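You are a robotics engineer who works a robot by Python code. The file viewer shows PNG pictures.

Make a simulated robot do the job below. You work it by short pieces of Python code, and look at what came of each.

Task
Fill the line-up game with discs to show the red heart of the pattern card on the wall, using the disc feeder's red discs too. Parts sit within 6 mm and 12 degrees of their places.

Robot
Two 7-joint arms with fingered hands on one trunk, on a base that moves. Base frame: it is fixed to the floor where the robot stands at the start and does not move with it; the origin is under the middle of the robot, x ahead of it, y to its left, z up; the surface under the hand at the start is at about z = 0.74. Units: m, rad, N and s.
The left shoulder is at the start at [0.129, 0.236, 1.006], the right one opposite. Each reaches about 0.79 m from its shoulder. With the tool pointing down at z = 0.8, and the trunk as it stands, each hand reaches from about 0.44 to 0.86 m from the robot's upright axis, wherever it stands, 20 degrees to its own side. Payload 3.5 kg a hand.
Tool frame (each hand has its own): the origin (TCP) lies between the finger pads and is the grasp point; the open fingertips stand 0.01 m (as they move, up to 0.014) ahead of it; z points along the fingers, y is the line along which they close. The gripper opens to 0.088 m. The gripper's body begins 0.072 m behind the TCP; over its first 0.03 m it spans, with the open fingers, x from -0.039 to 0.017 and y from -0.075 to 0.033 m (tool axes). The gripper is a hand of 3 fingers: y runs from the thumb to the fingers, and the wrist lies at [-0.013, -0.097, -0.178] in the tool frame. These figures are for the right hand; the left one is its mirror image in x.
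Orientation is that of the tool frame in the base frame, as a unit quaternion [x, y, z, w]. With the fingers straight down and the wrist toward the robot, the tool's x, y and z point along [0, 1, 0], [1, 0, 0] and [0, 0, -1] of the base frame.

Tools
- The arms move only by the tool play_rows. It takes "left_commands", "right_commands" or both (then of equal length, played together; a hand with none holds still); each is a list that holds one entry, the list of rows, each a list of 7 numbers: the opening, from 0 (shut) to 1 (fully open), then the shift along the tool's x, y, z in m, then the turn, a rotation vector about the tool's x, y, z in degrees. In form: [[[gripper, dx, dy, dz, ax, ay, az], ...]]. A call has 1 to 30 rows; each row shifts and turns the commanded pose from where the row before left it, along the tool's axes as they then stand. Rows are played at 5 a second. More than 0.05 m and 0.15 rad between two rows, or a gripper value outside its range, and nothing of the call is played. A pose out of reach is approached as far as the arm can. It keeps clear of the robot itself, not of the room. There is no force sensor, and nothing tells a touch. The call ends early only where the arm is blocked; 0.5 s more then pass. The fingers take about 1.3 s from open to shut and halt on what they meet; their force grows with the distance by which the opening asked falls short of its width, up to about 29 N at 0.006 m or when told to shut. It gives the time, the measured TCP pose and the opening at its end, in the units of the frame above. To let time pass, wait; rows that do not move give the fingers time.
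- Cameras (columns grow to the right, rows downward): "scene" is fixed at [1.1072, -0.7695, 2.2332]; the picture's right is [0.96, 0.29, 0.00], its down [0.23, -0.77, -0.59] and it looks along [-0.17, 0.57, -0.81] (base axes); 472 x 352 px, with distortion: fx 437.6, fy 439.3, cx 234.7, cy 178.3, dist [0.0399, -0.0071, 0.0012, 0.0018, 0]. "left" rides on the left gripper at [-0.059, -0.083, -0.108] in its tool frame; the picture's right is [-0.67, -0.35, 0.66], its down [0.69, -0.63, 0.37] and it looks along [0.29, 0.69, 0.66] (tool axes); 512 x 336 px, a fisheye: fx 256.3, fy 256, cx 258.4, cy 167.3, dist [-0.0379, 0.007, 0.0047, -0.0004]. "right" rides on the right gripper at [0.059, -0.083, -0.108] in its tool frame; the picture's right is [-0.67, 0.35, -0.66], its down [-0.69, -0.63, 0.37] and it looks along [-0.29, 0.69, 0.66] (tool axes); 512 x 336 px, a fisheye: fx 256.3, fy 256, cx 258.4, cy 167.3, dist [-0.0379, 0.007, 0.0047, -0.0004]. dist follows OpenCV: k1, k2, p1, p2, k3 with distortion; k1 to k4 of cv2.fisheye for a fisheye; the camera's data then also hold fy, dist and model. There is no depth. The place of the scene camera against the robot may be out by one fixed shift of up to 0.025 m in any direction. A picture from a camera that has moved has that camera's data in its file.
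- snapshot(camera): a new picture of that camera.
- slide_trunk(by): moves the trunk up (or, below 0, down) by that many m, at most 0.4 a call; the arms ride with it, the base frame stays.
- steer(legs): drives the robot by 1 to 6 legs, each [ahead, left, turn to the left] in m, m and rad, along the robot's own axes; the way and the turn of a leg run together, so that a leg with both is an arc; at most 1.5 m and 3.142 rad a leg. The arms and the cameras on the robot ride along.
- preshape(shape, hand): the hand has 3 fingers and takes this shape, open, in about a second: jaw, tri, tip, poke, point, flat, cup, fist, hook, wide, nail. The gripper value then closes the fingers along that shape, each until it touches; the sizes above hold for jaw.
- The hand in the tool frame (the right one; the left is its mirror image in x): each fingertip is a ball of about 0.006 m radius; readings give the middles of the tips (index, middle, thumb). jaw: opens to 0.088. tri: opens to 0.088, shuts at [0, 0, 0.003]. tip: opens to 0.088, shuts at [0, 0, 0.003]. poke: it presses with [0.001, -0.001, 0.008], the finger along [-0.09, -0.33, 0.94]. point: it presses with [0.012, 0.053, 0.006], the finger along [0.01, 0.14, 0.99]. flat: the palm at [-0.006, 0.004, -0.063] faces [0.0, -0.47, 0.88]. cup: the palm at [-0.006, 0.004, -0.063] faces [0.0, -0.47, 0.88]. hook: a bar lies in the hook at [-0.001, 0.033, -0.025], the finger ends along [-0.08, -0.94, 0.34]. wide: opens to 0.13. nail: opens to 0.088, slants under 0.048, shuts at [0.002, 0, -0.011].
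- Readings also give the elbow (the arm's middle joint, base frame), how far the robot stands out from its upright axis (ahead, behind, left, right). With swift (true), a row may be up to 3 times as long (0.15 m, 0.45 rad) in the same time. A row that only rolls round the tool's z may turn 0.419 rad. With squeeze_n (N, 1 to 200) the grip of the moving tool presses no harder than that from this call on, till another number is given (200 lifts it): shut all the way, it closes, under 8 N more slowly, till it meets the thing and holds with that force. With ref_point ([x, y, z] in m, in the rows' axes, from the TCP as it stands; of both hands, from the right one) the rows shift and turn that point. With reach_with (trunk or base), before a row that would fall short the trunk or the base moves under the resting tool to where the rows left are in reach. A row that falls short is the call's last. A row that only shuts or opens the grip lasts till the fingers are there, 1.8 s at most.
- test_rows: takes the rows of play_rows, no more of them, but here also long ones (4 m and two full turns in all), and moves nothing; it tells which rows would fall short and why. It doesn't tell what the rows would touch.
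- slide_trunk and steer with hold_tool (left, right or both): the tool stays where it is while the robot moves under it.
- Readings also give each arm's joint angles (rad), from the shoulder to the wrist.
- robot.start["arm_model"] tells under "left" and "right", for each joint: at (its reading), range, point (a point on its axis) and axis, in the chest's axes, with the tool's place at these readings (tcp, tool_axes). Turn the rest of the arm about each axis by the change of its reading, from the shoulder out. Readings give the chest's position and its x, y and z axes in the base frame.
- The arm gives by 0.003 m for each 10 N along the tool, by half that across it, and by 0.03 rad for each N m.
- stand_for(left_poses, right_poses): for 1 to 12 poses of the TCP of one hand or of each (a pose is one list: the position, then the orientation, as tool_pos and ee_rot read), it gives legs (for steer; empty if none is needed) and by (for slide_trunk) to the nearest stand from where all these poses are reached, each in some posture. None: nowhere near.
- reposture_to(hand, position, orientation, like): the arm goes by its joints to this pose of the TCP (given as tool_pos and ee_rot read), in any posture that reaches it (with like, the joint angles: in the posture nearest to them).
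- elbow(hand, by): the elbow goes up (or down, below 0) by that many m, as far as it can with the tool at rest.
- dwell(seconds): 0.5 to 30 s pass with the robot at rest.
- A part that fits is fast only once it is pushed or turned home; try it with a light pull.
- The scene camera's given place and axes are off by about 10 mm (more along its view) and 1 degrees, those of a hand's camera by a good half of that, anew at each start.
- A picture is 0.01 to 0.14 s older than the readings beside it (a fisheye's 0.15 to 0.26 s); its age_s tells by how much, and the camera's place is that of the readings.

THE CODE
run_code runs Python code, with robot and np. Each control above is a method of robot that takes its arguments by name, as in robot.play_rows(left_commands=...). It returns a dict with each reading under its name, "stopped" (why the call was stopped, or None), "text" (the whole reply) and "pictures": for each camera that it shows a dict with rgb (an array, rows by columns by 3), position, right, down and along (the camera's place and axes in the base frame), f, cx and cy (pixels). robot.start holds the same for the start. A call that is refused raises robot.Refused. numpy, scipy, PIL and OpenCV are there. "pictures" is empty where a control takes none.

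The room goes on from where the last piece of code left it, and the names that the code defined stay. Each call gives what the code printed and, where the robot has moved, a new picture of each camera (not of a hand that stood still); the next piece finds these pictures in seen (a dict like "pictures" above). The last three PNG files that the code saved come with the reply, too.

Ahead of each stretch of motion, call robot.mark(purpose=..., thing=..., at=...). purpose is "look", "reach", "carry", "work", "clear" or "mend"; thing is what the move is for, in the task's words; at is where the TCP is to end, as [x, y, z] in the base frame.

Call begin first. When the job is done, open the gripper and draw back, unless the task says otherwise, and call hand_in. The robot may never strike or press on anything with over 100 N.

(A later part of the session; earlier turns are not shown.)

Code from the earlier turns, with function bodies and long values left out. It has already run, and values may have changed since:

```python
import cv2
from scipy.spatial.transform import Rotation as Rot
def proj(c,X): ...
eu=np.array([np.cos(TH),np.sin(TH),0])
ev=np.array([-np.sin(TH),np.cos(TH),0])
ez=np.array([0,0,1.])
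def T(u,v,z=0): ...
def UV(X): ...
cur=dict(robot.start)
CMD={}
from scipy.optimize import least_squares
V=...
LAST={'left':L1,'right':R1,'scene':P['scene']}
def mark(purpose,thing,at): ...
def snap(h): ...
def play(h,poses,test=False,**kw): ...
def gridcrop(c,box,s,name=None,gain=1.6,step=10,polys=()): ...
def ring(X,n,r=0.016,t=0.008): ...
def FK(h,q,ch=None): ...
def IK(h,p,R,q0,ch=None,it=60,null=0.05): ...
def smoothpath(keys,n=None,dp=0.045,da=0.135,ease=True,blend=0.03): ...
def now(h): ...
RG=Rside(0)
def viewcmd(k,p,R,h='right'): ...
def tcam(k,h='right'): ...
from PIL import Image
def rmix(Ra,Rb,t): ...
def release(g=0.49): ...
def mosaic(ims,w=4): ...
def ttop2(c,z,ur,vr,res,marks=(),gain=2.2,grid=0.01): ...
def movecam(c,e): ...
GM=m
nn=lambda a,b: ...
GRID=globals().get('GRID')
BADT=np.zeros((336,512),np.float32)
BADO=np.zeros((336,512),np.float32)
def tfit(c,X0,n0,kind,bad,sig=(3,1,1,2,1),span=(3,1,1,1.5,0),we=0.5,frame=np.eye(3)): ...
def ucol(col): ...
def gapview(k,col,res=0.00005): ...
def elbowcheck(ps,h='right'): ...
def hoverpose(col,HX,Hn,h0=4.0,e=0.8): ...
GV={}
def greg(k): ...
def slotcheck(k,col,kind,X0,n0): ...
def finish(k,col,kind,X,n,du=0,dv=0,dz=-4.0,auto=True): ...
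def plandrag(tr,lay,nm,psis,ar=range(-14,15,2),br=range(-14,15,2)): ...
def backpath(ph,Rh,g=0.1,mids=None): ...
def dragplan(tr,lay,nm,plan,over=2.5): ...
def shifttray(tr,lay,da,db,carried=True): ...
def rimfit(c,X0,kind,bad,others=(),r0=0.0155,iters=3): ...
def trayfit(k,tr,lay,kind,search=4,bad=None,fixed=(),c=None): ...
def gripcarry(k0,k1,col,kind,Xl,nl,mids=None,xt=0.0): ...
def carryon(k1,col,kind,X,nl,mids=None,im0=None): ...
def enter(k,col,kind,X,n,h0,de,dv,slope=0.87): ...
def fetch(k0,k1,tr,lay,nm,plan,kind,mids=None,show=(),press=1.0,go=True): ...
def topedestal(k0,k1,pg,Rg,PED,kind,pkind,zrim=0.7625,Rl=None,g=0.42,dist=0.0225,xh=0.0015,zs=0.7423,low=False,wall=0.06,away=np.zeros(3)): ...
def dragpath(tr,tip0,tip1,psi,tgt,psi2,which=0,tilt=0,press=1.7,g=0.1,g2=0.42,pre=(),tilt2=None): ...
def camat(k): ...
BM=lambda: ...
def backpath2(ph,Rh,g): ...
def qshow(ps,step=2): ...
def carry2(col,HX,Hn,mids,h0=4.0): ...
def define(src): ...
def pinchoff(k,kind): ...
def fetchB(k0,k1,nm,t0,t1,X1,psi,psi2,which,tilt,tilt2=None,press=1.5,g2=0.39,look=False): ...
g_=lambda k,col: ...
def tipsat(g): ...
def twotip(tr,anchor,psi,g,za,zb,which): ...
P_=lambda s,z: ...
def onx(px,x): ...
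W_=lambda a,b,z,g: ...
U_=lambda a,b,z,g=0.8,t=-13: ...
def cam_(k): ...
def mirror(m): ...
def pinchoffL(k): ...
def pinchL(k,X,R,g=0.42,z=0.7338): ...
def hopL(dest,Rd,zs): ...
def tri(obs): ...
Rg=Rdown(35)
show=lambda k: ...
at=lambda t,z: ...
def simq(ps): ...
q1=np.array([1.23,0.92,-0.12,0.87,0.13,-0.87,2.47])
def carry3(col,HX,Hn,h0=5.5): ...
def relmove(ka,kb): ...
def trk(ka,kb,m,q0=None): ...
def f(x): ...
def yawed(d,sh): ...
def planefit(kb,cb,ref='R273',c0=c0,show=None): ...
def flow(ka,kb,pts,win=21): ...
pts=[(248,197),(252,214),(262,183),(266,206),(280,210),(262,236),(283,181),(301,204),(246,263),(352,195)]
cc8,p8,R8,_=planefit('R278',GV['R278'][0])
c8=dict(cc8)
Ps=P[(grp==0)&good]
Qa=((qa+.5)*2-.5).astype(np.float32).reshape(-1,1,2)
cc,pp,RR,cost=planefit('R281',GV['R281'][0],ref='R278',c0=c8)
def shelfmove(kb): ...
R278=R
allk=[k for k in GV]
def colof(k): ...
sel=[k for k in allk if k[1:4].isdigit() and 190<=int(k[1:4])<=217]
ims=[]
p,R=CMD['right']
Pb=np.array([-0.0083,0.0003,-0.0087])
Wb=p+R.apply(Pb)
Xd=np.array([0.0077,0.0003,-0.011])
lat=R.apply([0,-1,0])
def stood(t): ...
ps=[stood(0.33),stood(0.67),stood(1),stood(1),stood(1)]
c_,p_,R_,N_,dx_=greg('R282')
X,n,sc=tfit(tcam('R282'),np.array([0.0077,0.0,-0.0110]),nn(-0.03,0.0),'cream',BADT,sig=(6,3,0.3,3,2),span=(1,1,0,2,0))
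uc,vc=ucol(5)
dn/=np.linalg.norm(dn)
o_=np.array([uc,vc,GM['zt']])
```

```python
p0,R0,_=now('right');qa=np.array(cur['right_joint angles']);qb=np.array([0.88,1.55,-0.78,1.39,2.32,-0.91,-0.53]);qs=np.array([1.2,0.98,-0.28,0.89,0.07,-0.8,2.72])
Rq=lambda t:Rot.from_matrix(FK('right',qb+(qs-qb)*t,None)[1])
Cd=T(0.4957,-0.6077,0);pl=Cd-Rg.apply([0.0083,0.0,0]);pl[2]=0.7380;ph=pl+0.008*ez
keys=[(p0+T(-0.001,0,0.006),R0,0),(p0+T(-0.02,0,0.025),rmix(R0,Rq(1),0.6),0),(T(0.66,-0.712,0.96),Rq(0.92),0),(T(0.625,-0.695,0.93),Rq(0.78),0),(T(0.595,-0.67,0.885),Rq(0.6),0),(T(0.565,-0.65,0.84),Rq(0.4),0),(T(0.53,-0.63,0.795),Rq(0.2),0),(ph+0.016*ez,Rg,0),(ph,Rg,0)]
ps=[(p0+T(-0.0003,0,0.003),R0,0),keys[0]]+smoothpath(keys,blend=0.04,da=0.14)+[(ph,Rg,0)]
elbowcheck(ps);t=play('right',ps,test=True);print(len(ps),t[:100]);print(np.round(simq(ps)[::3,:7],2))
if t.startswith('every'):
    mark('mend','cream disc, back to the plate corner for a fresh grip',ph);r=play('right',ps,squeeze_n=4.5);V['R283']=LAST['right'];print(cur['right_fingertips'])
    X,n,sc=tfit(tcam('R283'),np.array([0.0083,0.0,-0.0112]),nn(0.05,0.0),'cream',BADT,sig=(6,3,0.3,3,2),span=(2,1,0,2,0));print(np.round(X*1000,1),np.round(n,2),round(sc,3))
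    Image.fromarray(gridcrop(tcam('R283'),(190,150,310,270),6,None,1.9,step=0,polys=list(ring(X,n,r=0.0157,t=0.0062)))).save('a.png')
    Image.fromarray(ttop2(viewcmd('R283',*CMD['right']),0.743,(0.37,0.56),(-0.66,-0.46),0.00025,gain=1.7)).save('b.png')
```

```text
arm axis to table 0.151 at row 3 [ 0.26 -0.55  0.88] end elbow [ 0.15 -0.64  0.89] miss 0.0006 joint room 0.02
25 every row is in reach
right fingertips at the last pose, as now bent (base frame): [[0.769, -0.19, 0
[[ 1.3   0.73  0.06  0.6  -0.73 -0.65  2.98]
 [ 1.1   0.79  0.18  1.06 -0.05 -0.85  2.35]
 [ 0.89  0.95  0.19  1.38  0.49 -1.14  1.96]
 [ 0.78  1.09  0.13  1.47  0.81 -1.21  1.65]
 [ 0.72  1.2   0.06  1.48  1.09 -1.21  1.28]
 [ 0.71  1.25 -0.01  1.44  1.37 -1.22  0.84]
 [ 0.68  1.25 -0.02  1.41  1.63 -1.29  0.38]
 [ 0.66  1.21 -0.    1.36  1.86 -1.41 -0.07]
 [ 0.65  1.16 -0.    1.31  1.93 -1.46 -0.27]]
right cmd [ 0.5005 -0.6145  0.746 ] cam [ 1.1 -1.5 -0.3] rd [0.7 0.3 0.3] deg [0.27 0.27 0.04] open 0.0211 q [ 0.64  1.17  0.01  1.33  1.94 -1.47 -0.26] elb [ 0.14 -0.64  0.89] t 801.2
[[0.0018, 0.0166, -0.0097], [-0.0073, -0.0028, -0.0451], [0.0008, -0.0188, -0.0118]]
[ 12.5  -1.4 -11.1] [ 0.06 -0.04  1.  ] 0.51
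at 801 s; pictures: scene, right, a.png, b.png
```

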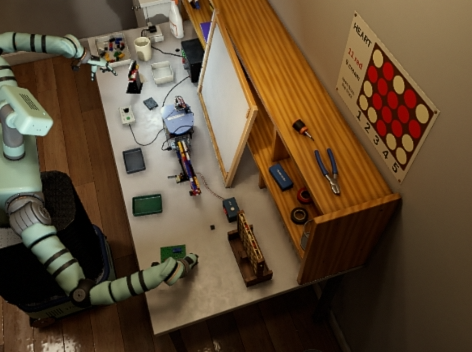

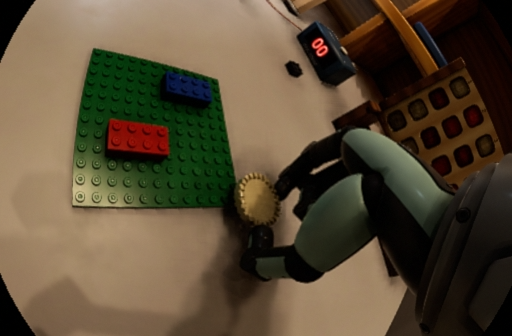

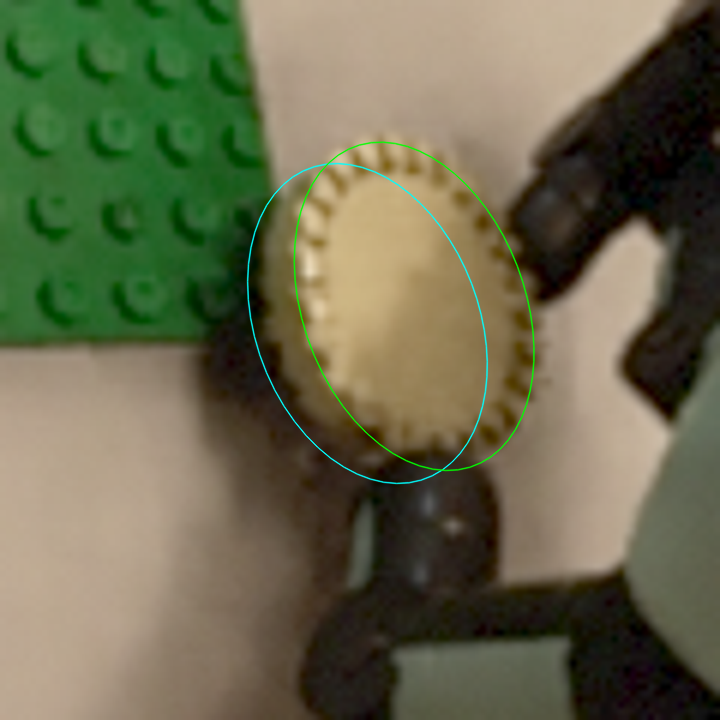

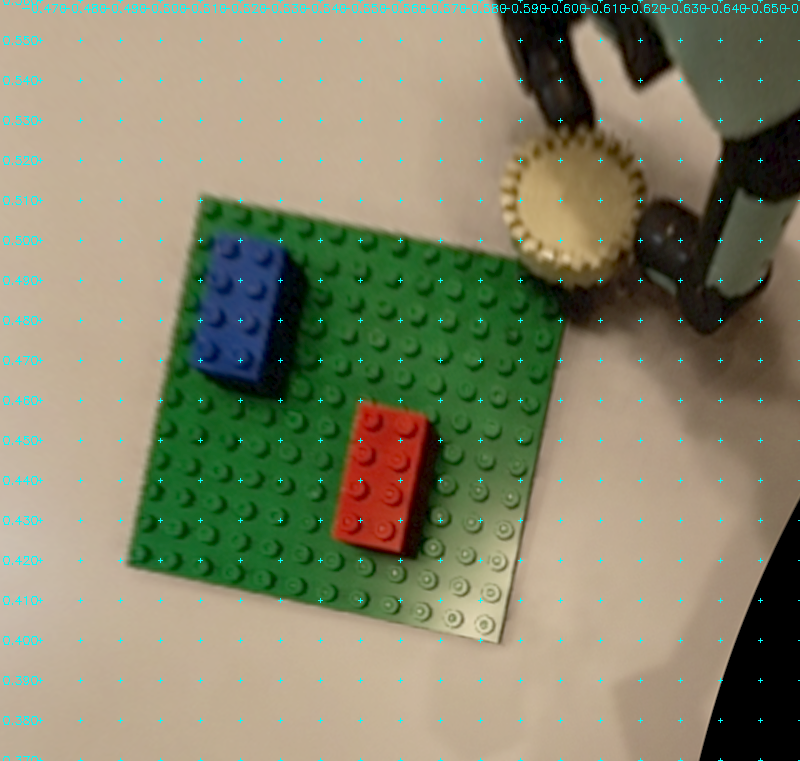

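```python
p,R=CMD['right'];p1=p+R.apply([-0.0052,0.0008,0]);p1[2]=0.7380;mark('mend','cream disc, set down on the plate corner',p1)
r=play('right',[(p1+0.002*ez,R,0),(p1,R,0),(p1,R,0.44),(p1+0.001*ez,R,0.44)],squeeze_n=4.5);V['R284']=LAST['right'];print(cur['right_fingertips'])
Image.fromarray(gridcrop(tcam('R284'),(170,130,310,270),6,None,1.9,step=0)).save('a.png')
Image.fromarray(ttop2(viewcmd('R284',*CMD['right']),0.746,(0.37,0.56),(-0.66,-0.46),0.00025,gain=1.7)).save('b.png')
```

```text
right cmd [ 0.5041 -0.6183  0.739 ] cam [ 0.1 -0.8 -2.3] rd [ 0.8  1.4 -1.5] deg [0.3  0.3  0.13] open 0.039 q [ 0.65  1.15  0.    1.29  1.93 -1.47 -0.29] elb [ 0.15 -0.64  0.88] t 803.0
[[0.0008, 0.025, -0.011], [-0.0069, -0.0031, -0.04], [0.0005, -0.0257, -0.0101]]
at 803 s; pictures: scene, right, a.png, b.png
```

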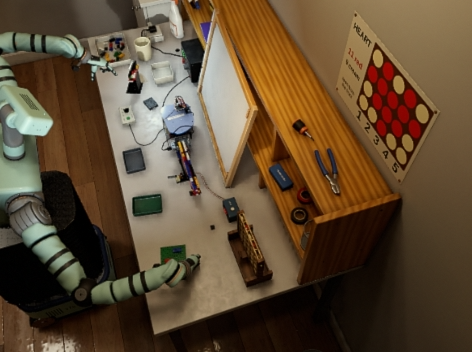

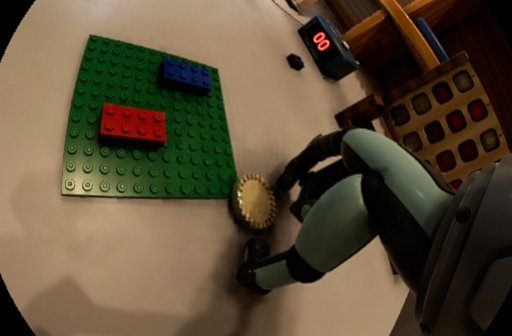

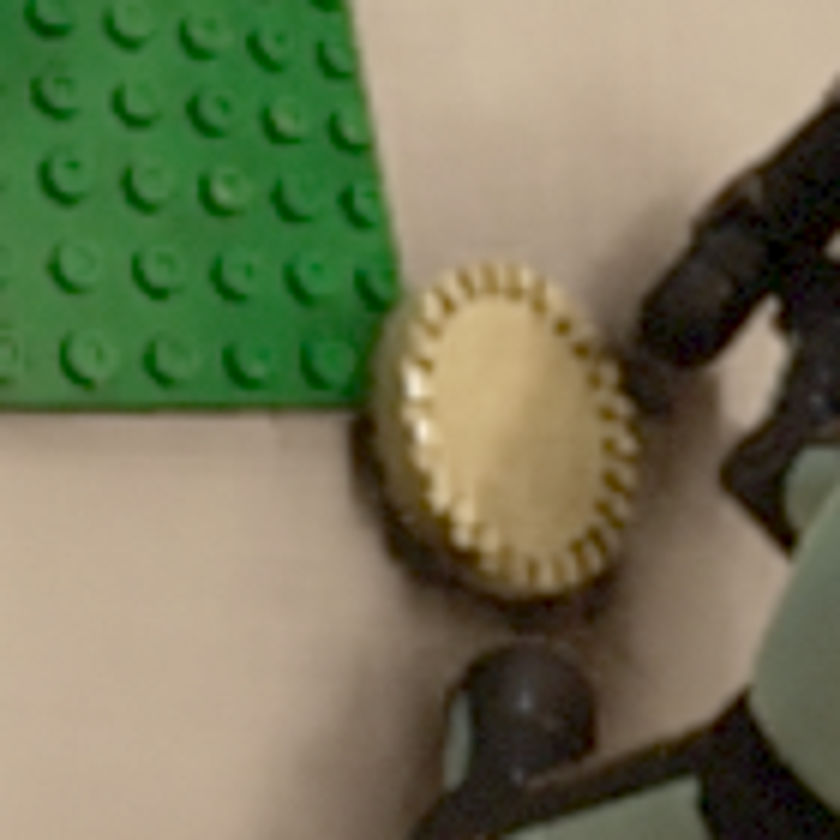

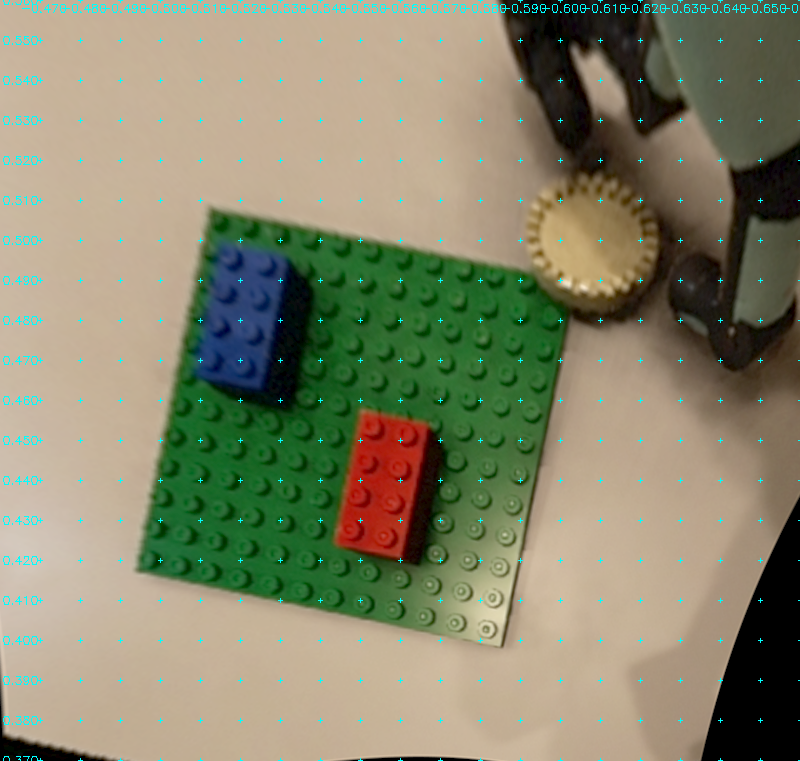

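```python
X,n,sc=tfit(tcam('R284'),np.array([0.012,-0.001,-0.0086]),nn(0.18,0),'cream',BADO,sig=(5,4,0.5,1,1),span=(3,2,0,0,0));print(np.round(X*1000,1),np.round(n,2),round(sc,2))
p,R=CMD['right'];p1=p+R.apply([X[0]-0.0016,X[1]+0.0008,0]);p1[2]=0.7360;mark('reach','cream disc, deeper grip',p1)
r=play('right',[(p1*[1,1,0]+0.7392*ez,R,0.44),(p1+0.001*ez,R,0.44),(p1,R,0.44),(p1,R,0.44)],squeeze_n=6);V['R285']=LAST['right'];print(cur['right_fingertips'])
X,n,sc=tfit(tcam('R285'),np.array([0.002,-0.0003,-0.0103]),nn(0.18,0),'cream',BADO,sig=(4,4,0.5,1,1),span=(3,2,0,0,0));print(np.round(X*1000,1),np.round(n,2),round(sc,2));Xl,nl=X,n
Image.fromarray(np.hstack([gridcrop(tcam('R267'),(190,150,310,270),5,None,1.9,step=0),gridcrop(tcam('R285'),(190,150,310,270),5,None,1.9,step=0,polys=list(ring(X,n,r=0.0157,t=0.0062)))])).save('a.png')
print(RG.as_matrix().T@np.array([eu,ev,ez]).T)
```

```text
[13.  -1.2 -8.3] [ 0.15 -0.06  0.99] 0.49
right cmd [ 0.4972 -0.6092  0.736 ] cam [-0.9 -0.3 -0.6] rd [-0.5  0.6  0.2] deg [0.29 0.26 0.05] open 0.0393 q [ 0.61  1.16  0.01  1.36  1.92 -1.44 -0.26] elb [ 0.14 -0.64  0.88] t 803.9
[[0.0008, 0.0258, -0.0114], [-0.0069, -0.0031, -0.04], [0.0005, -0.0257, -0.0101]]
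[  0.5   1.5 -10.3] [ 0.14 -0.03  0.99] 0.44
[[-0.  0.  1.]
 [ 0. -1.  0.]
 [ 1.  0.  0.]]
at 804 s; pictures: scene, right, a.png
```

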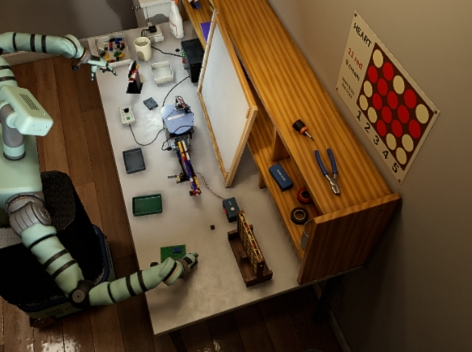

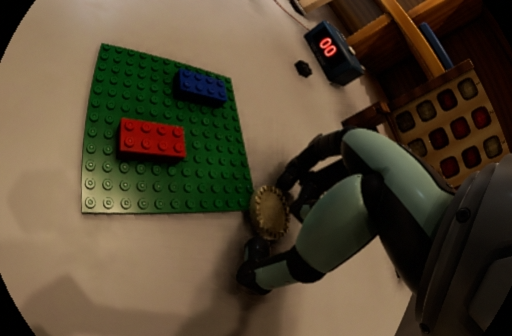

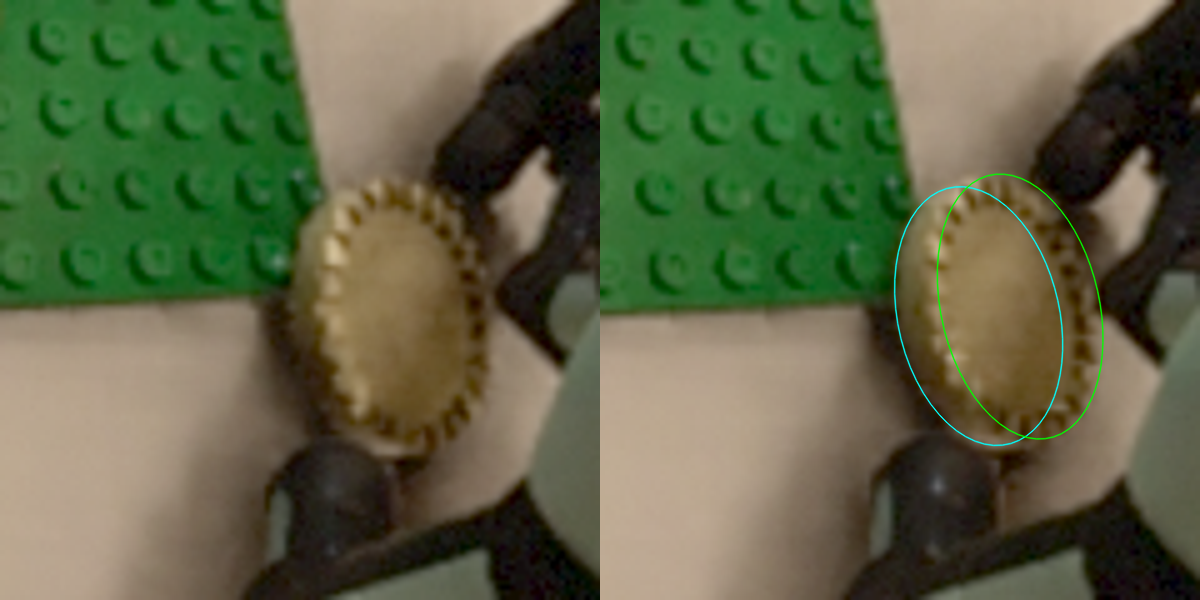

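```python
p,R=CMD['right'];r=play('right',[(p,R,0),(p,R,0)],squeeze_n=6);V['R286']=LAST['right'];tc=tcam('R286')
X,n,sc=tfit(tc,np.array([0.0003,-0.0005,-0.0098]),nn(0.17,-0.02),'cream',BADT,sig=(5,3,0.7,0.8,0.8),span=(3,1,0,0,0));f=np.array(cur['right_fingertips']);off=X[0]-f[[0,2],0].mean()
print('gripped',np.round(X*1000,1),np.round(n,2),round(sc,2),cur['right_fingertips'],'off %.1f'%(off*1000))
Image.fromarray(np.hstack([gridcrop(tcam(k),(225,170,305,260),5,None,1.9,step=0,polys=list(ring(X,n,r=0.0157,t=0.0058))) for k in ['R123','R268','R270','R286']])).save('a.png')
GM0=dict(GM);GM['uc']=GM0['uc']+0.0014;GM['yaw']=GM0['yaw']-0.012;print(ucol(5))
def rolledpose(HX,Hn,h0,roll=8,yaw=0.02):
    p1,R1=hoverpose(5,HX,Hn,h0,e=0.3);C=p1+R1.apply(HX);R2=Rot.from_rotvec(-yaw*ez)*Rot.from_rotvec(-np.radians(roll)*eu)*R1;return C-R2.apply(HX),R2
def carry4(HX,Hn,h0=6.0):
    p1,R1=rolledpose(HX,Hn,h0);p0,R0,_=now('right');dg=T(-0.9,0,1.)
    qa=np.array(cur['right_joint angles']);qb=IK('right',p1,R1,q1,None,it=20,null=0.0)[0]
    Rq=lambda t:Rot.from_matrix(FK('right',qa+(qb-qa)*t,None)[1])
    keys=[(p0,R0,0),(p0*[1,1,0]+0.765*ez,R0,0),(T(0.53,-0.625,0.80),Rq(0.2),0),(T(0.565,-0.645,0.84),Rq(0.4),0),(T(0.595,-0.67,0.885),Rq(0.6),0),(T(0.625,-0.695,0.93),Rq(0.78),0),(T(0.66,-0.712,0.962),Rq(0.92),0),(p1+0.028*dg,R1,0),(p1+0.009*dg,R1,0)]
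    return smoothpath(keys,blend=0.04,da=0.14)+[(p1+0.003*dg,R1,0),(p1,R1,0),(p1,R1,0)],p1,R1
q1=np.array([1.23,0.92,-0.12,0.87,0.13,-0.87,2.47])
HX=np.array([X[0]-0.0003,-0.0002,-0.0100]);Hn=nn(n[0]-0.02,n[1]);ps,p1,R1=carry4(HX,Hn);print(len(ps),np.round(UV(p1),4),np.round(UV(R1.apply([0,1,0])),2));elbowcheck(ps);print(np.round(simq(ps)[::4,:10],2),np.round(simq(ps)[-1],2))
```

```text
right cmd [ 0.4972 -0.6092  0.736 ] cam [-1.  -0.3 -0.3] rd [-0.7  0.6  0.4] deg [0.3  0.26 0.06] open 0.0263 q [ 0.61  1.16  0.01  1.36  1.92 -1.44 -0.26] elb [ 0.14 -0.64  0.88] t 807.3
gripped [ 0.6 -0.7 -9.6] [ 0.15 -0.02  0.99] 0.49 [[0.0021, 0.0187, -0.01], [-0.0072, -0.0025, -0.0448], [0.0023, -0.021, -0.0109]] off -1.6
(np.float64(0.7207765321841633), np.float64(-0.7170850681835518))
25 [ 0.7247 -0.7171  0.9429] [-0.04 -0.99  0.14]
arm axis to table 0.165 at row 21 [ 0.27 -0.56  0.9 ] end elbow [ 0.27 -0.55  0.9 ] miss 0.0000 joint room 0.29
[[ 0.63  1.19  0.01  1.37  1.93 -1.46 -0.21  0.14 -0.65  0.89]
 [ 0.66  1.28 -0.07  1.46  1.65 -1.31  0.43  0.14 -0.65  0.92]
 [ 0.72  1.31 -0.11  1.53  1.31 -1.29  1.12  0.15 -0.65  0.93]
 [ 0.76  1.24 -0.08  1.56  0.95 -1.36  1.73  0.16 -0.65  0.92]
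 [ 0.83  1.1  -0.02  1.5   0.52 -1.31  2.18  0.19 -0.62  0.89]
 [ 1.09  0.91 -0.04  1.04 -0.13 -0.82  2.6   0.25 -0.57  0.89]
 [ 1.19  0.85 -0.09  0.81 -0.33 -0.67  2.71  0.27 -0.55  0.9 ]] [ 1.19  0.85 -0.09  0.81 -0.33 -0.67  2.71  0.27 -0.55  0.9   0.55 -0.61  0.94]
at 807 s; pictures: scene, right, a.png
```

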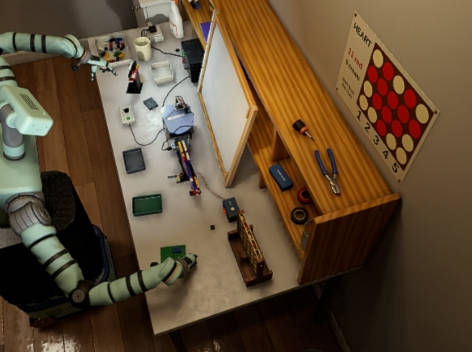

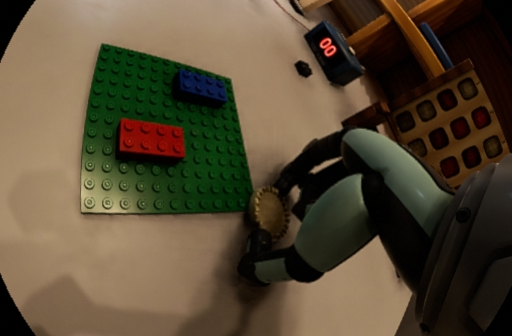

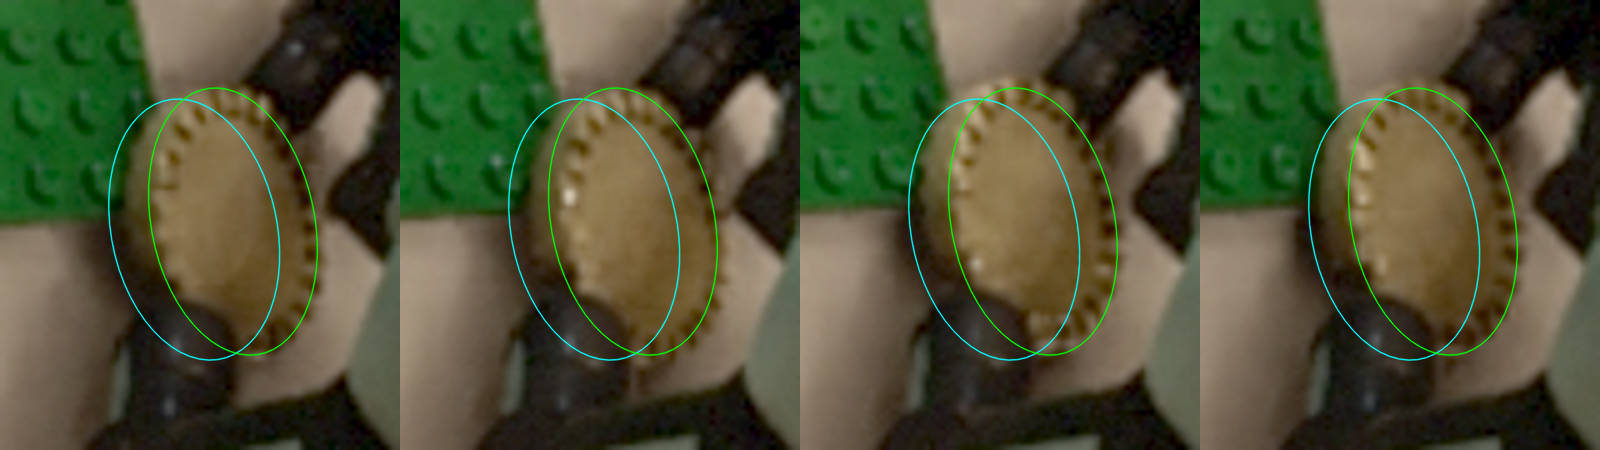

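```python
HX=np.array([0.0004,-0.0002,-0.0102]);Hn=nn(0.17,-0.02);ps,p1,R1=carry4(HX,Hn,h0=6.5)
mark('carry','cream disc to column 5',p1)
r=play('right',ps,squeeze_n=4.5);V['R287']=LAST['right'];X,n,bot,tip,im=slotcheck('R287',5,'cream',HX,nn(0.14,-0.02));print('lands at %.1f'%(bot[0]+0.98*bot[2]));out2=(X,n,bot,tip)
Image.fromarray(im).save('a.png');Image.fromarray(np.clip(255*(mosaic([gapview(k,5) for k in ['R271','R287']],2)/255.)**(1/1.3),0,255).astype(np.uint8)).save('b.png')
Image.fromarray(np.hstack([gridcrop(V[k],(235,168,325,300),5,None,2.1,step=0) for k in ['R271','R287']])).save('c.png')
```

```text
right cmd [ 0.7244 -0.7172  0.9429] cam [ 0.9  0.7 -2.8] rd [1.5 1.  1.3] deg [ 0.12  0.12 -0.01] open 0.0263 q [ 1.18  0.86 -0.06  0.86 -0.23 -0.72  2.6 ] elb [ 0.27 -0.55  0.9 ] t 812.5
R287 disc [-0.4 -0.9 -9.9] [ 0.14 -0.01  0.99] tips [[1.2, 18.6, -9.8], [1.4, -21.1, -11.2]] | vs slot: bottom [-6.2  2.1  3.2] tips [-5.8  4.8 20.4] n [ 1.   -0.03 -0.03] tcp-cmd [ 0.6  2.8 -2.3] 26 [-0.5  3.2 -1.4]
lands at -3.1
at 812 s; pictures: scene, right, a.png, b.png, c.png
```

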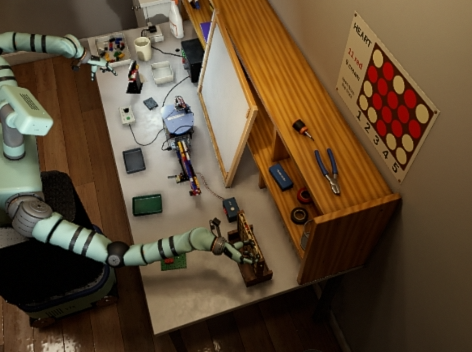

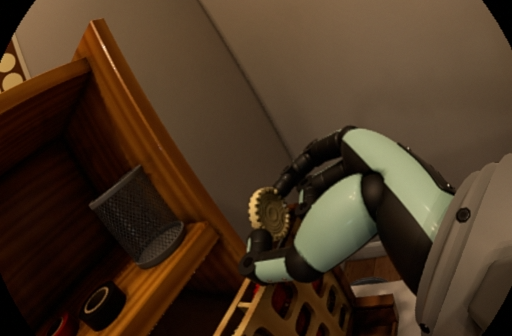

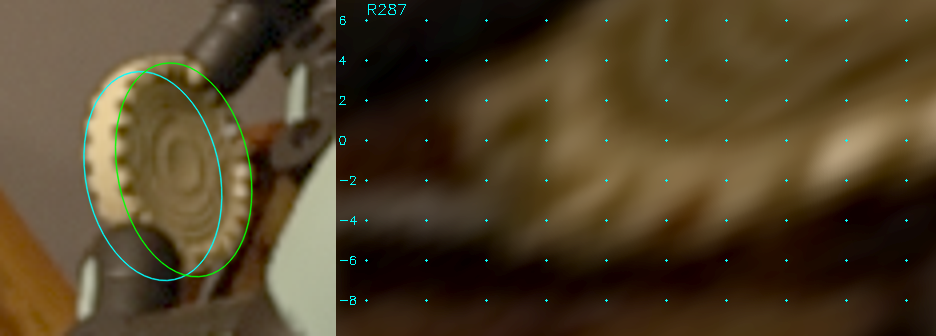

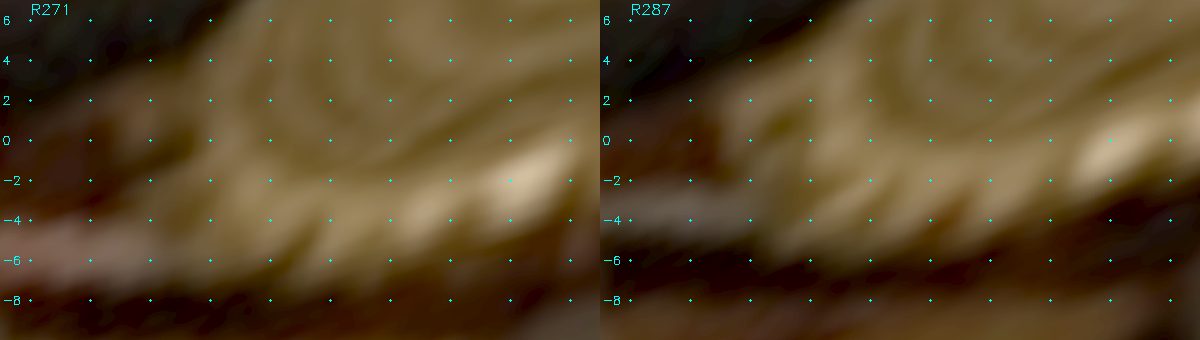

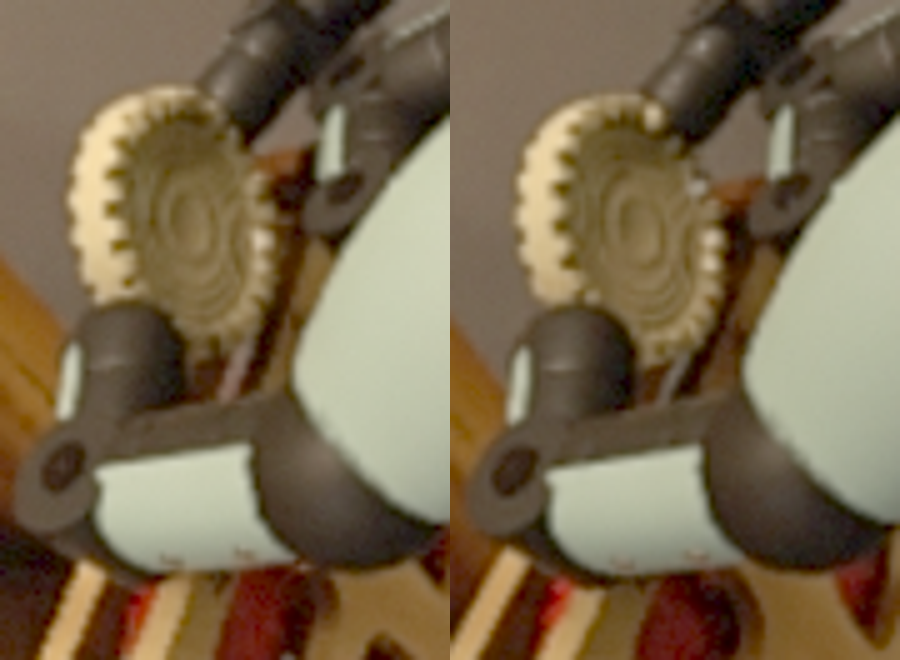

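```python
def step(k,du,dv,dz,prev,rows=1):
    p,R=CMD['right'];p1=p+T(du,dv,dz)/1000;mark('carry','cream disc into column 5',p1)
    r=play('right',[(p+(p1-p)*(i+1)/rows,R,0) for i in range(rows)]+[(p1,R,0)]*2);V[k]=LAST['right'];c_,p_,R_,N_,dx_=greg(k)
    uc,vc=ucol(5);f=np.array(cur['right_fingertips']);print('tips',np.round((UV(p_+R_.apply(f[[0,2]].mean(0)))-[uc,vc,GM['zt']])*1000,1),'tcp',np.round(UV(p_),4),dx_)
    print(np.round(flow(prev,k,[(252,203),(256,217),(266,190),(271,213),(284,218),(262,236),(283,181),(301,204)],17).__array__() if False else np.array(flow(prev,k,[(252,203),(256,217),(266,190),(271,213),(284,218),(262,236),(283,181),(301,204)],17),float),1).tolist())
    Image.fromarray(np.clip(255*(mosaic([gapview(q,5) for q in [prev,k]],2)/255.)**(1/1.2),0,255).astype(np.uint8)).save('b.png')
    Image.fromarray(np.hstack([gridcrop(V[q],(235,168,320,262),6,None,2.0,step=0) for q in [prev,k]])).save('c.png')
step('R288',3.7,-0.8,-0.9,'R287')
```

```text
right cmd [ 0.7281 -0.718   0.942 ] cam [ 0.8  1.  -1.8] rd [ 0.8  1.2 -0.4] deg [0.13 0.06 0.03] open 0.0263 q [ 1.21  0.85 -0.07  0.82 -0.25 -0.7   2.61] elb [ 0.28 -0.55  0.9 ] t 813.4
tips [-2.3  4.1 19.9] tcp [ 0.7286 -0.715   0.94  ] [-0.2  3.  -0.6]
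[[0.0, -0.0], [0.1, 0.0], [0.3, -0.0], [-0.1, -0.1], [0.1, 0.0], [0.3, 0.1], [0.2, 0.0], [0.0, 0.0]]
at 813 s; pictures: scene, right, b.png, c.png
```

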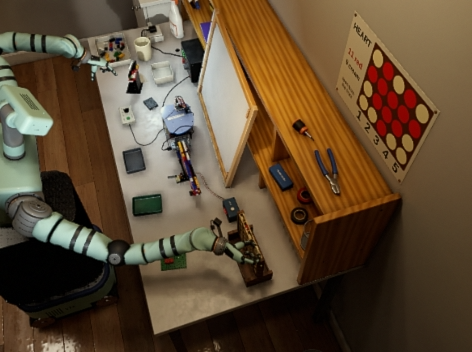

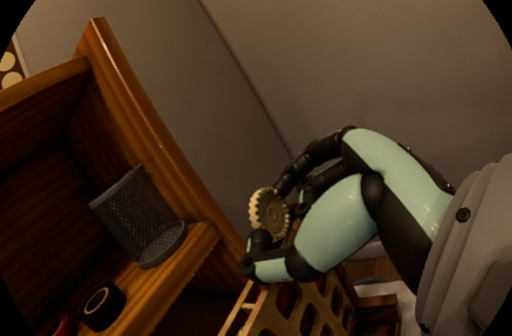

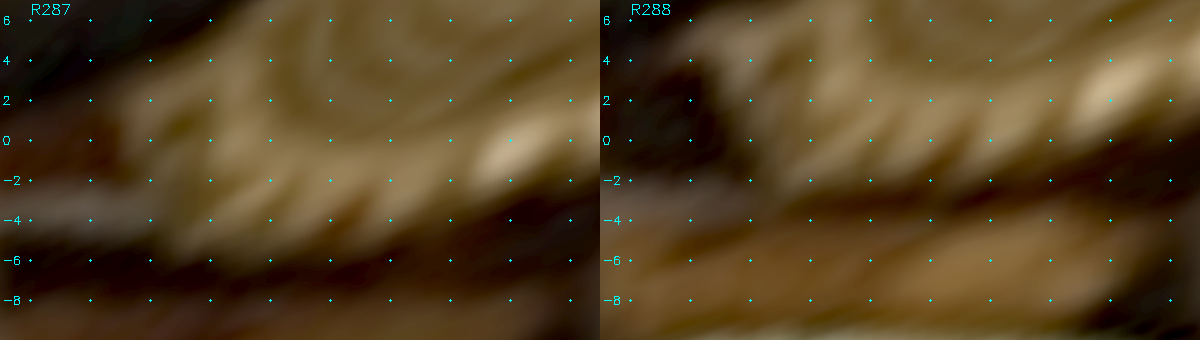

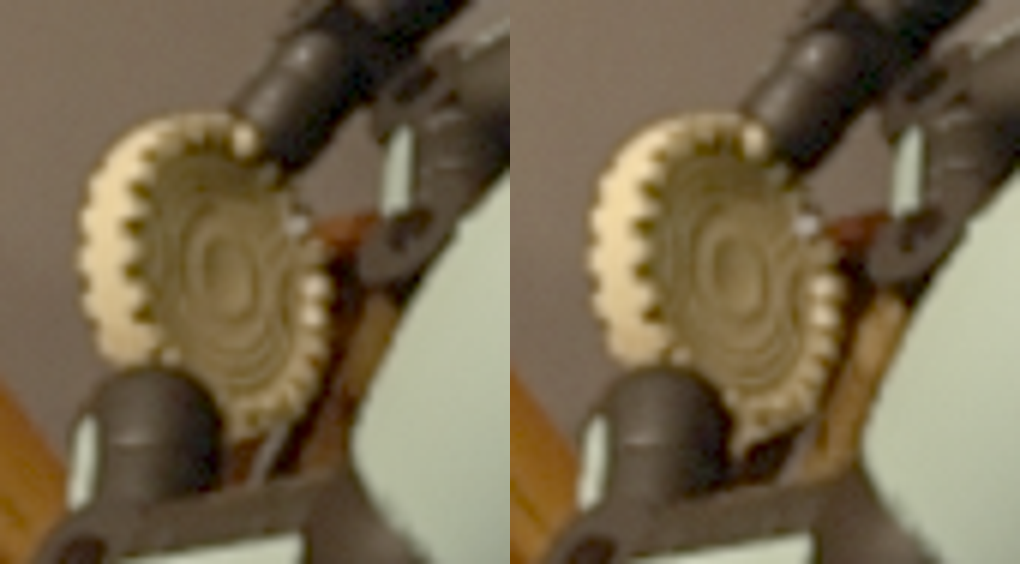

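```python
step('R289',2.9,-0.4,-2.4,'R288')
```

```text
right cmd [ 0.731  -0.7184  0.9396] cam [-0.4  0.2 -2.5] rd [ 0.4  1.3 -0.2] deg [0.2  0.12 0.01] open 0.0263 q [ 1.22  0.85 -0.07  0.79 -0.27 -0.69  2.62] elb [ 0.28 -0.55  0.9 ] t 814.8
tips [ 0.5  3.1 17.3] tcp [ 0.7313 -0.7161  0.9374] [ 0.5  2.7 -0.6]
[[0.0, 0.0], [0.0, -0.0], [-0.1, 0.0], [0.1, -0.2], [-0.1, -0.1], [-0.1, 0.0], [-0.0, -0.0], [0.1, -0.3]]
at 815 s; pictures: scene, b.png, c.png
```

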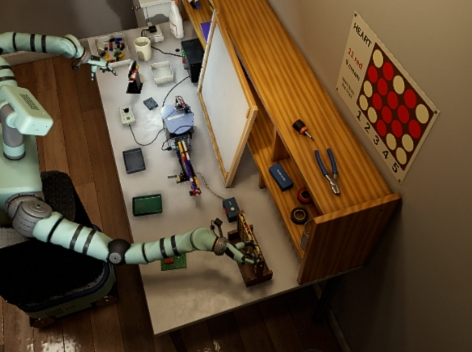

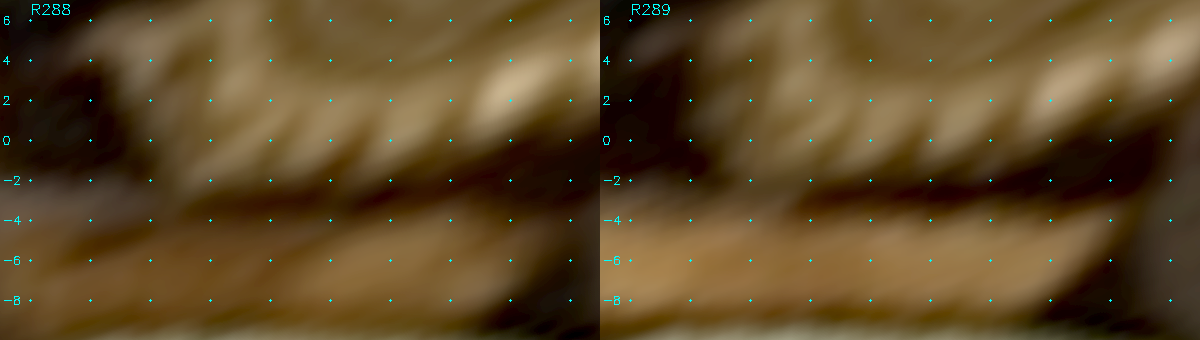

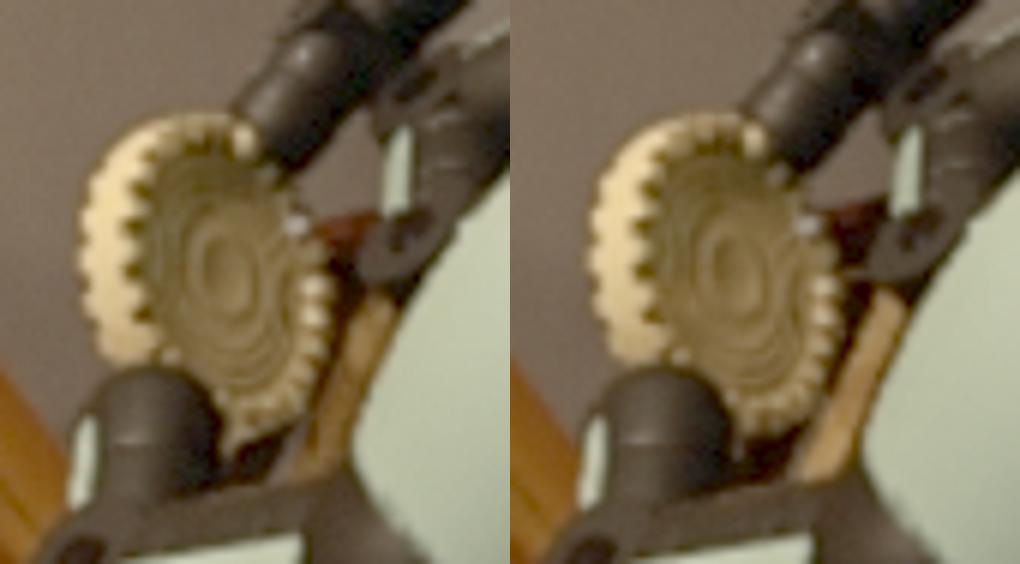

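```python
step('R290',2.0,-0.3,-2.0,'R289')
```

```text
right cmd [ 0.733  -0.7187  0.9376] cam [-0.2 -0.  -1.4] rd [-0.6  1.6  0. ] deg [ 0.16  0.03 -0.  ] open 0.0263 q [ 1.23  0.84 -0.08  0.77 -0.29 -0.67  2.63] elb [ 0.28 -0.54  0.91] t 815.7
tips [ 1.4  2.7 15.8] tcp [ 0.7322 -0.7165  0.936 ] [-0.3  2.5 -0.7]
[[-0.0, 0.0], [-0.1, 0.0], [-0.1, 0.0], [0.0, -0.2], [-0.0, 0.1], [-0.1, 0.0], [-0.1, -0.0], [0.1, -0.2]]
at 816 s; pictures: scene, b.png, c.png
```

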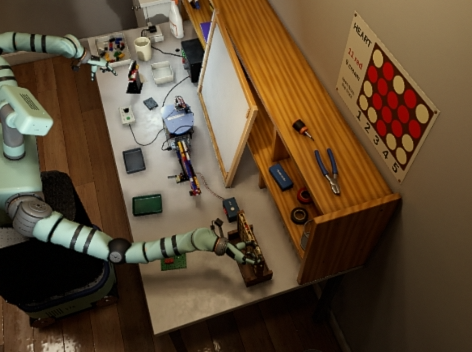

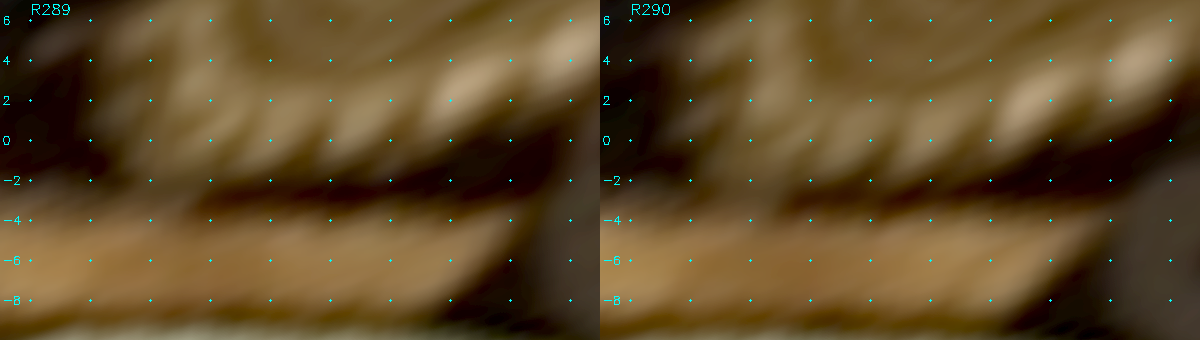

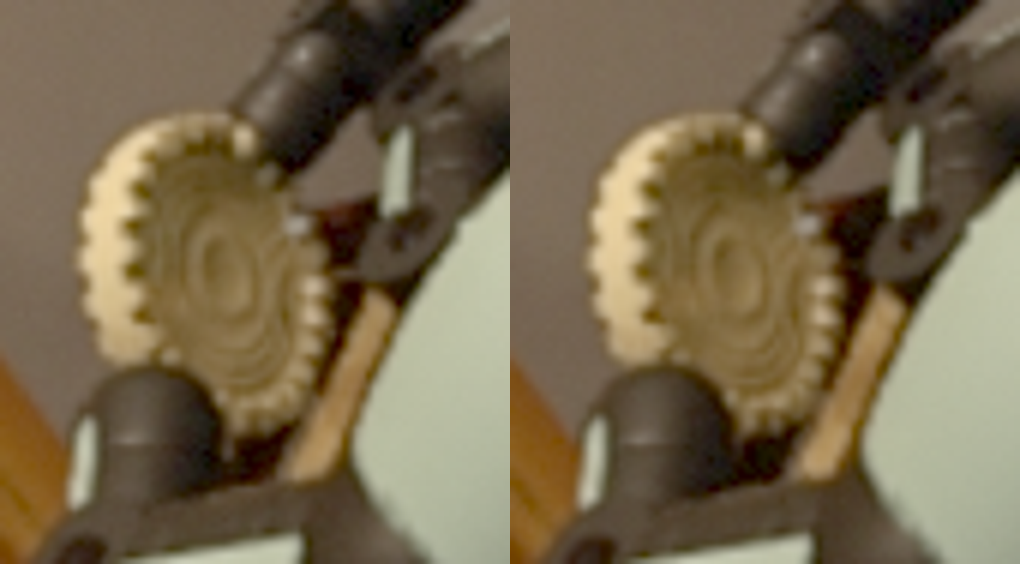

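```python
step('R291',1.4,-0.2,-1.7,'R290')
```

```text
right cmd [ 0.7344 -0.7189  0.9359] cam [ 0.4  0.2 -1.9] rd [-0.5  1.1 -0.6] deg [0.1  0.08 0.01] open 0.0263 q [ 1.24  0.84 -0.08  0.74 -0.31 -0.65  2.64] elb [ 0.28 -0.54  0.91] t 816.6
tips [ 3.7  3.  13.7] tcp [ 0.7345 -0.7161  0.9339] [ 0.3  3.2 -0.5]
[[-1.0, 0.4], [-0.5, -0.4], [-1.1, 0.9], [-0.1, -1.2], [1.4, -0.3], [-0.3, 0.1], [-0.1, -0.0], [0.0, -0.2]]
at 817 s; pictures: scene, b.png, c.png
```

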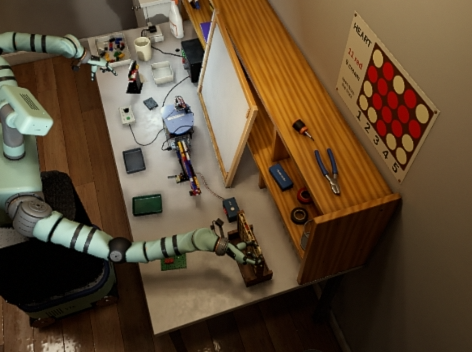

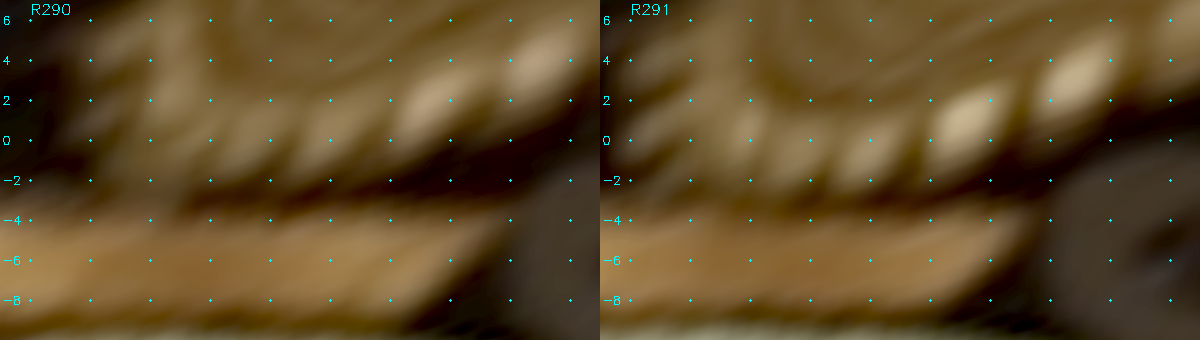

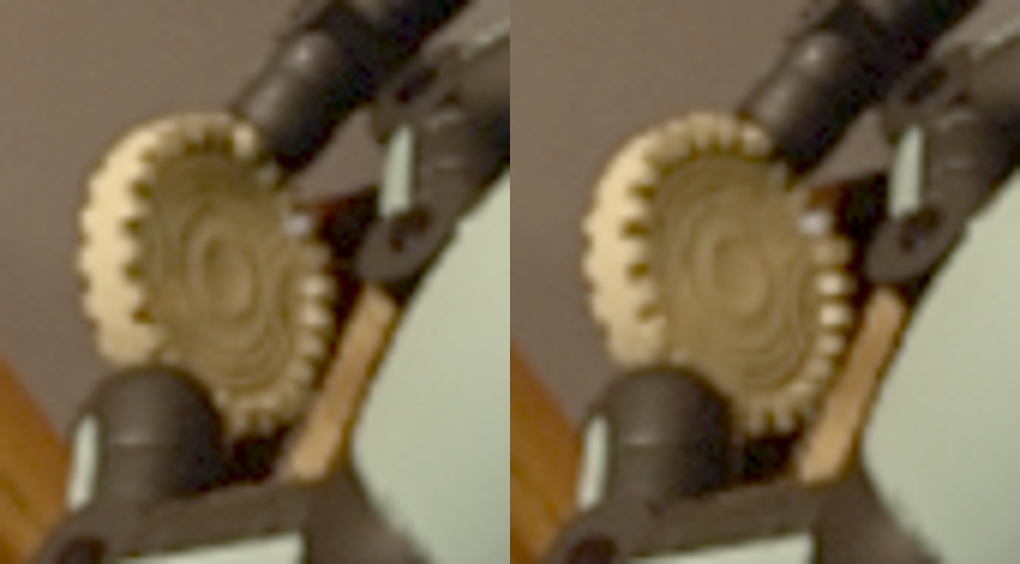

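```python
step('R292',-1.0,-0.2,-3.0,'R291',rows=2)
```

```text
right cmd [ 0.7334 -0.7191  0.9329] cam [-0.4  0.8 -0.8] rd [ 0.6  2.8 -0.4] deg [ 0.27  0.08 -0.03] open 0.0263 q [ 1.23  0.84 -0.08  0.74 -0.32 -0.65  2.64] elb [ 0.28 -0.54  0.91] t 817.5
tips [ 2.8  2.4 11.7] tcp [ 0.7333 -0.7164  0.9317] [-0.1  2.  -0.4]
[[0.4, -1.2], [-0.1, -0.8], [0.4, -0.6], [-0.5, 0.2], [-1.3, 0.3], [-0.6, -1.0], [0.2, -0.0], [-0.1, 0.1]]
at 818 s; pictures: scene, b.png, c.png
```

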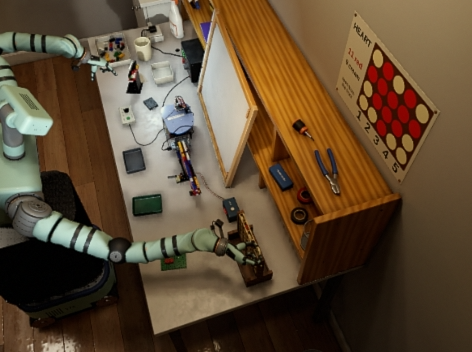

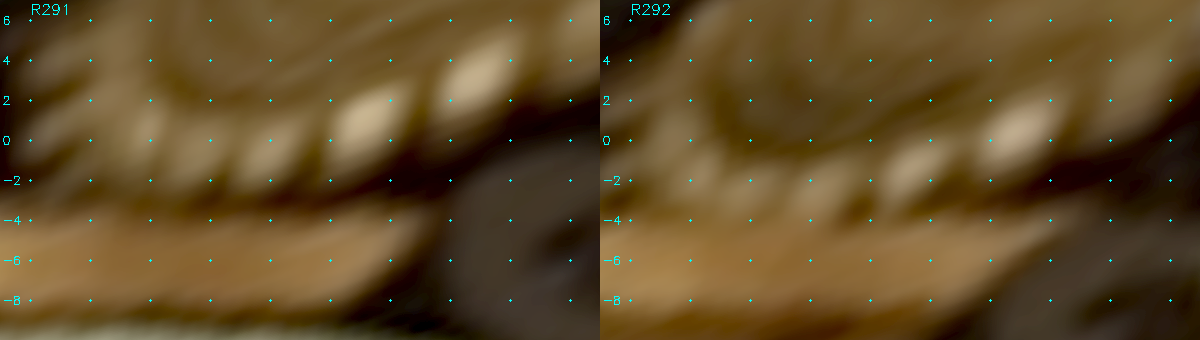

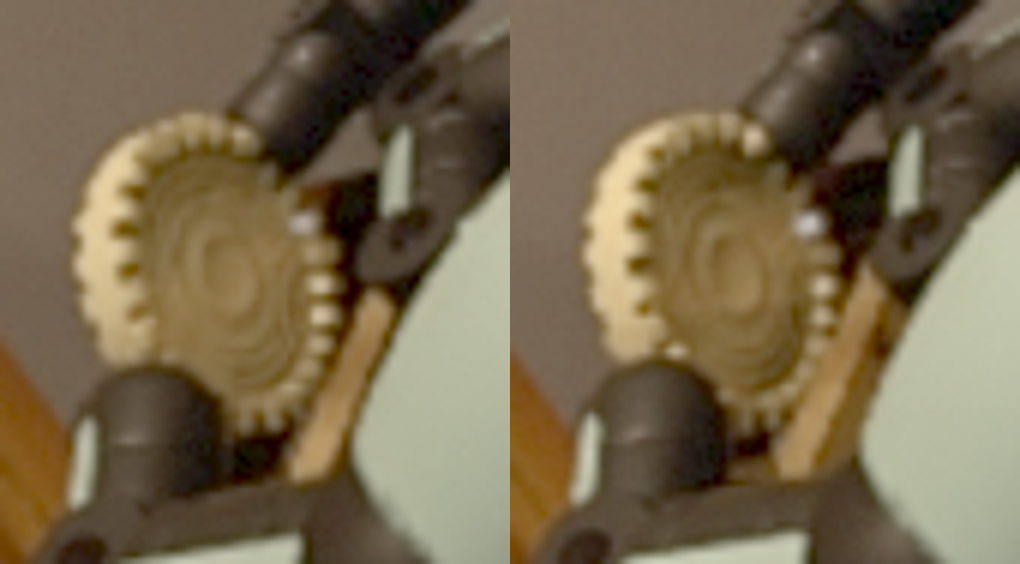

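```python
p,R=CMD['right'];release(0.46);V['R293']=snap('right');GRID[5].append('c');print(GRID,cur['right_opening'])
Image.fromarray(gridcrop(V['R293'],(215,150,345,300),6,None,2.0,step=0)).save('a.png')
cs=robot.snapshot(camera='scene')['pictures']['scene'];gridcrop(cs,(215,200,285,290),8,'b.png',1.6,step=0)
```

```text
{1: ['c', 'c', 'r', 'c'], 2: ['c', 'r', 'r', 'r'], 3: ['r', 'r', 'r', 'c'], 4: ['c', 'r', 'r', 'r'], 5: ['c', 'c', 'r', 'c']} 0.0433
at 819 s; pictures: scene, right, a.png, b.png
```

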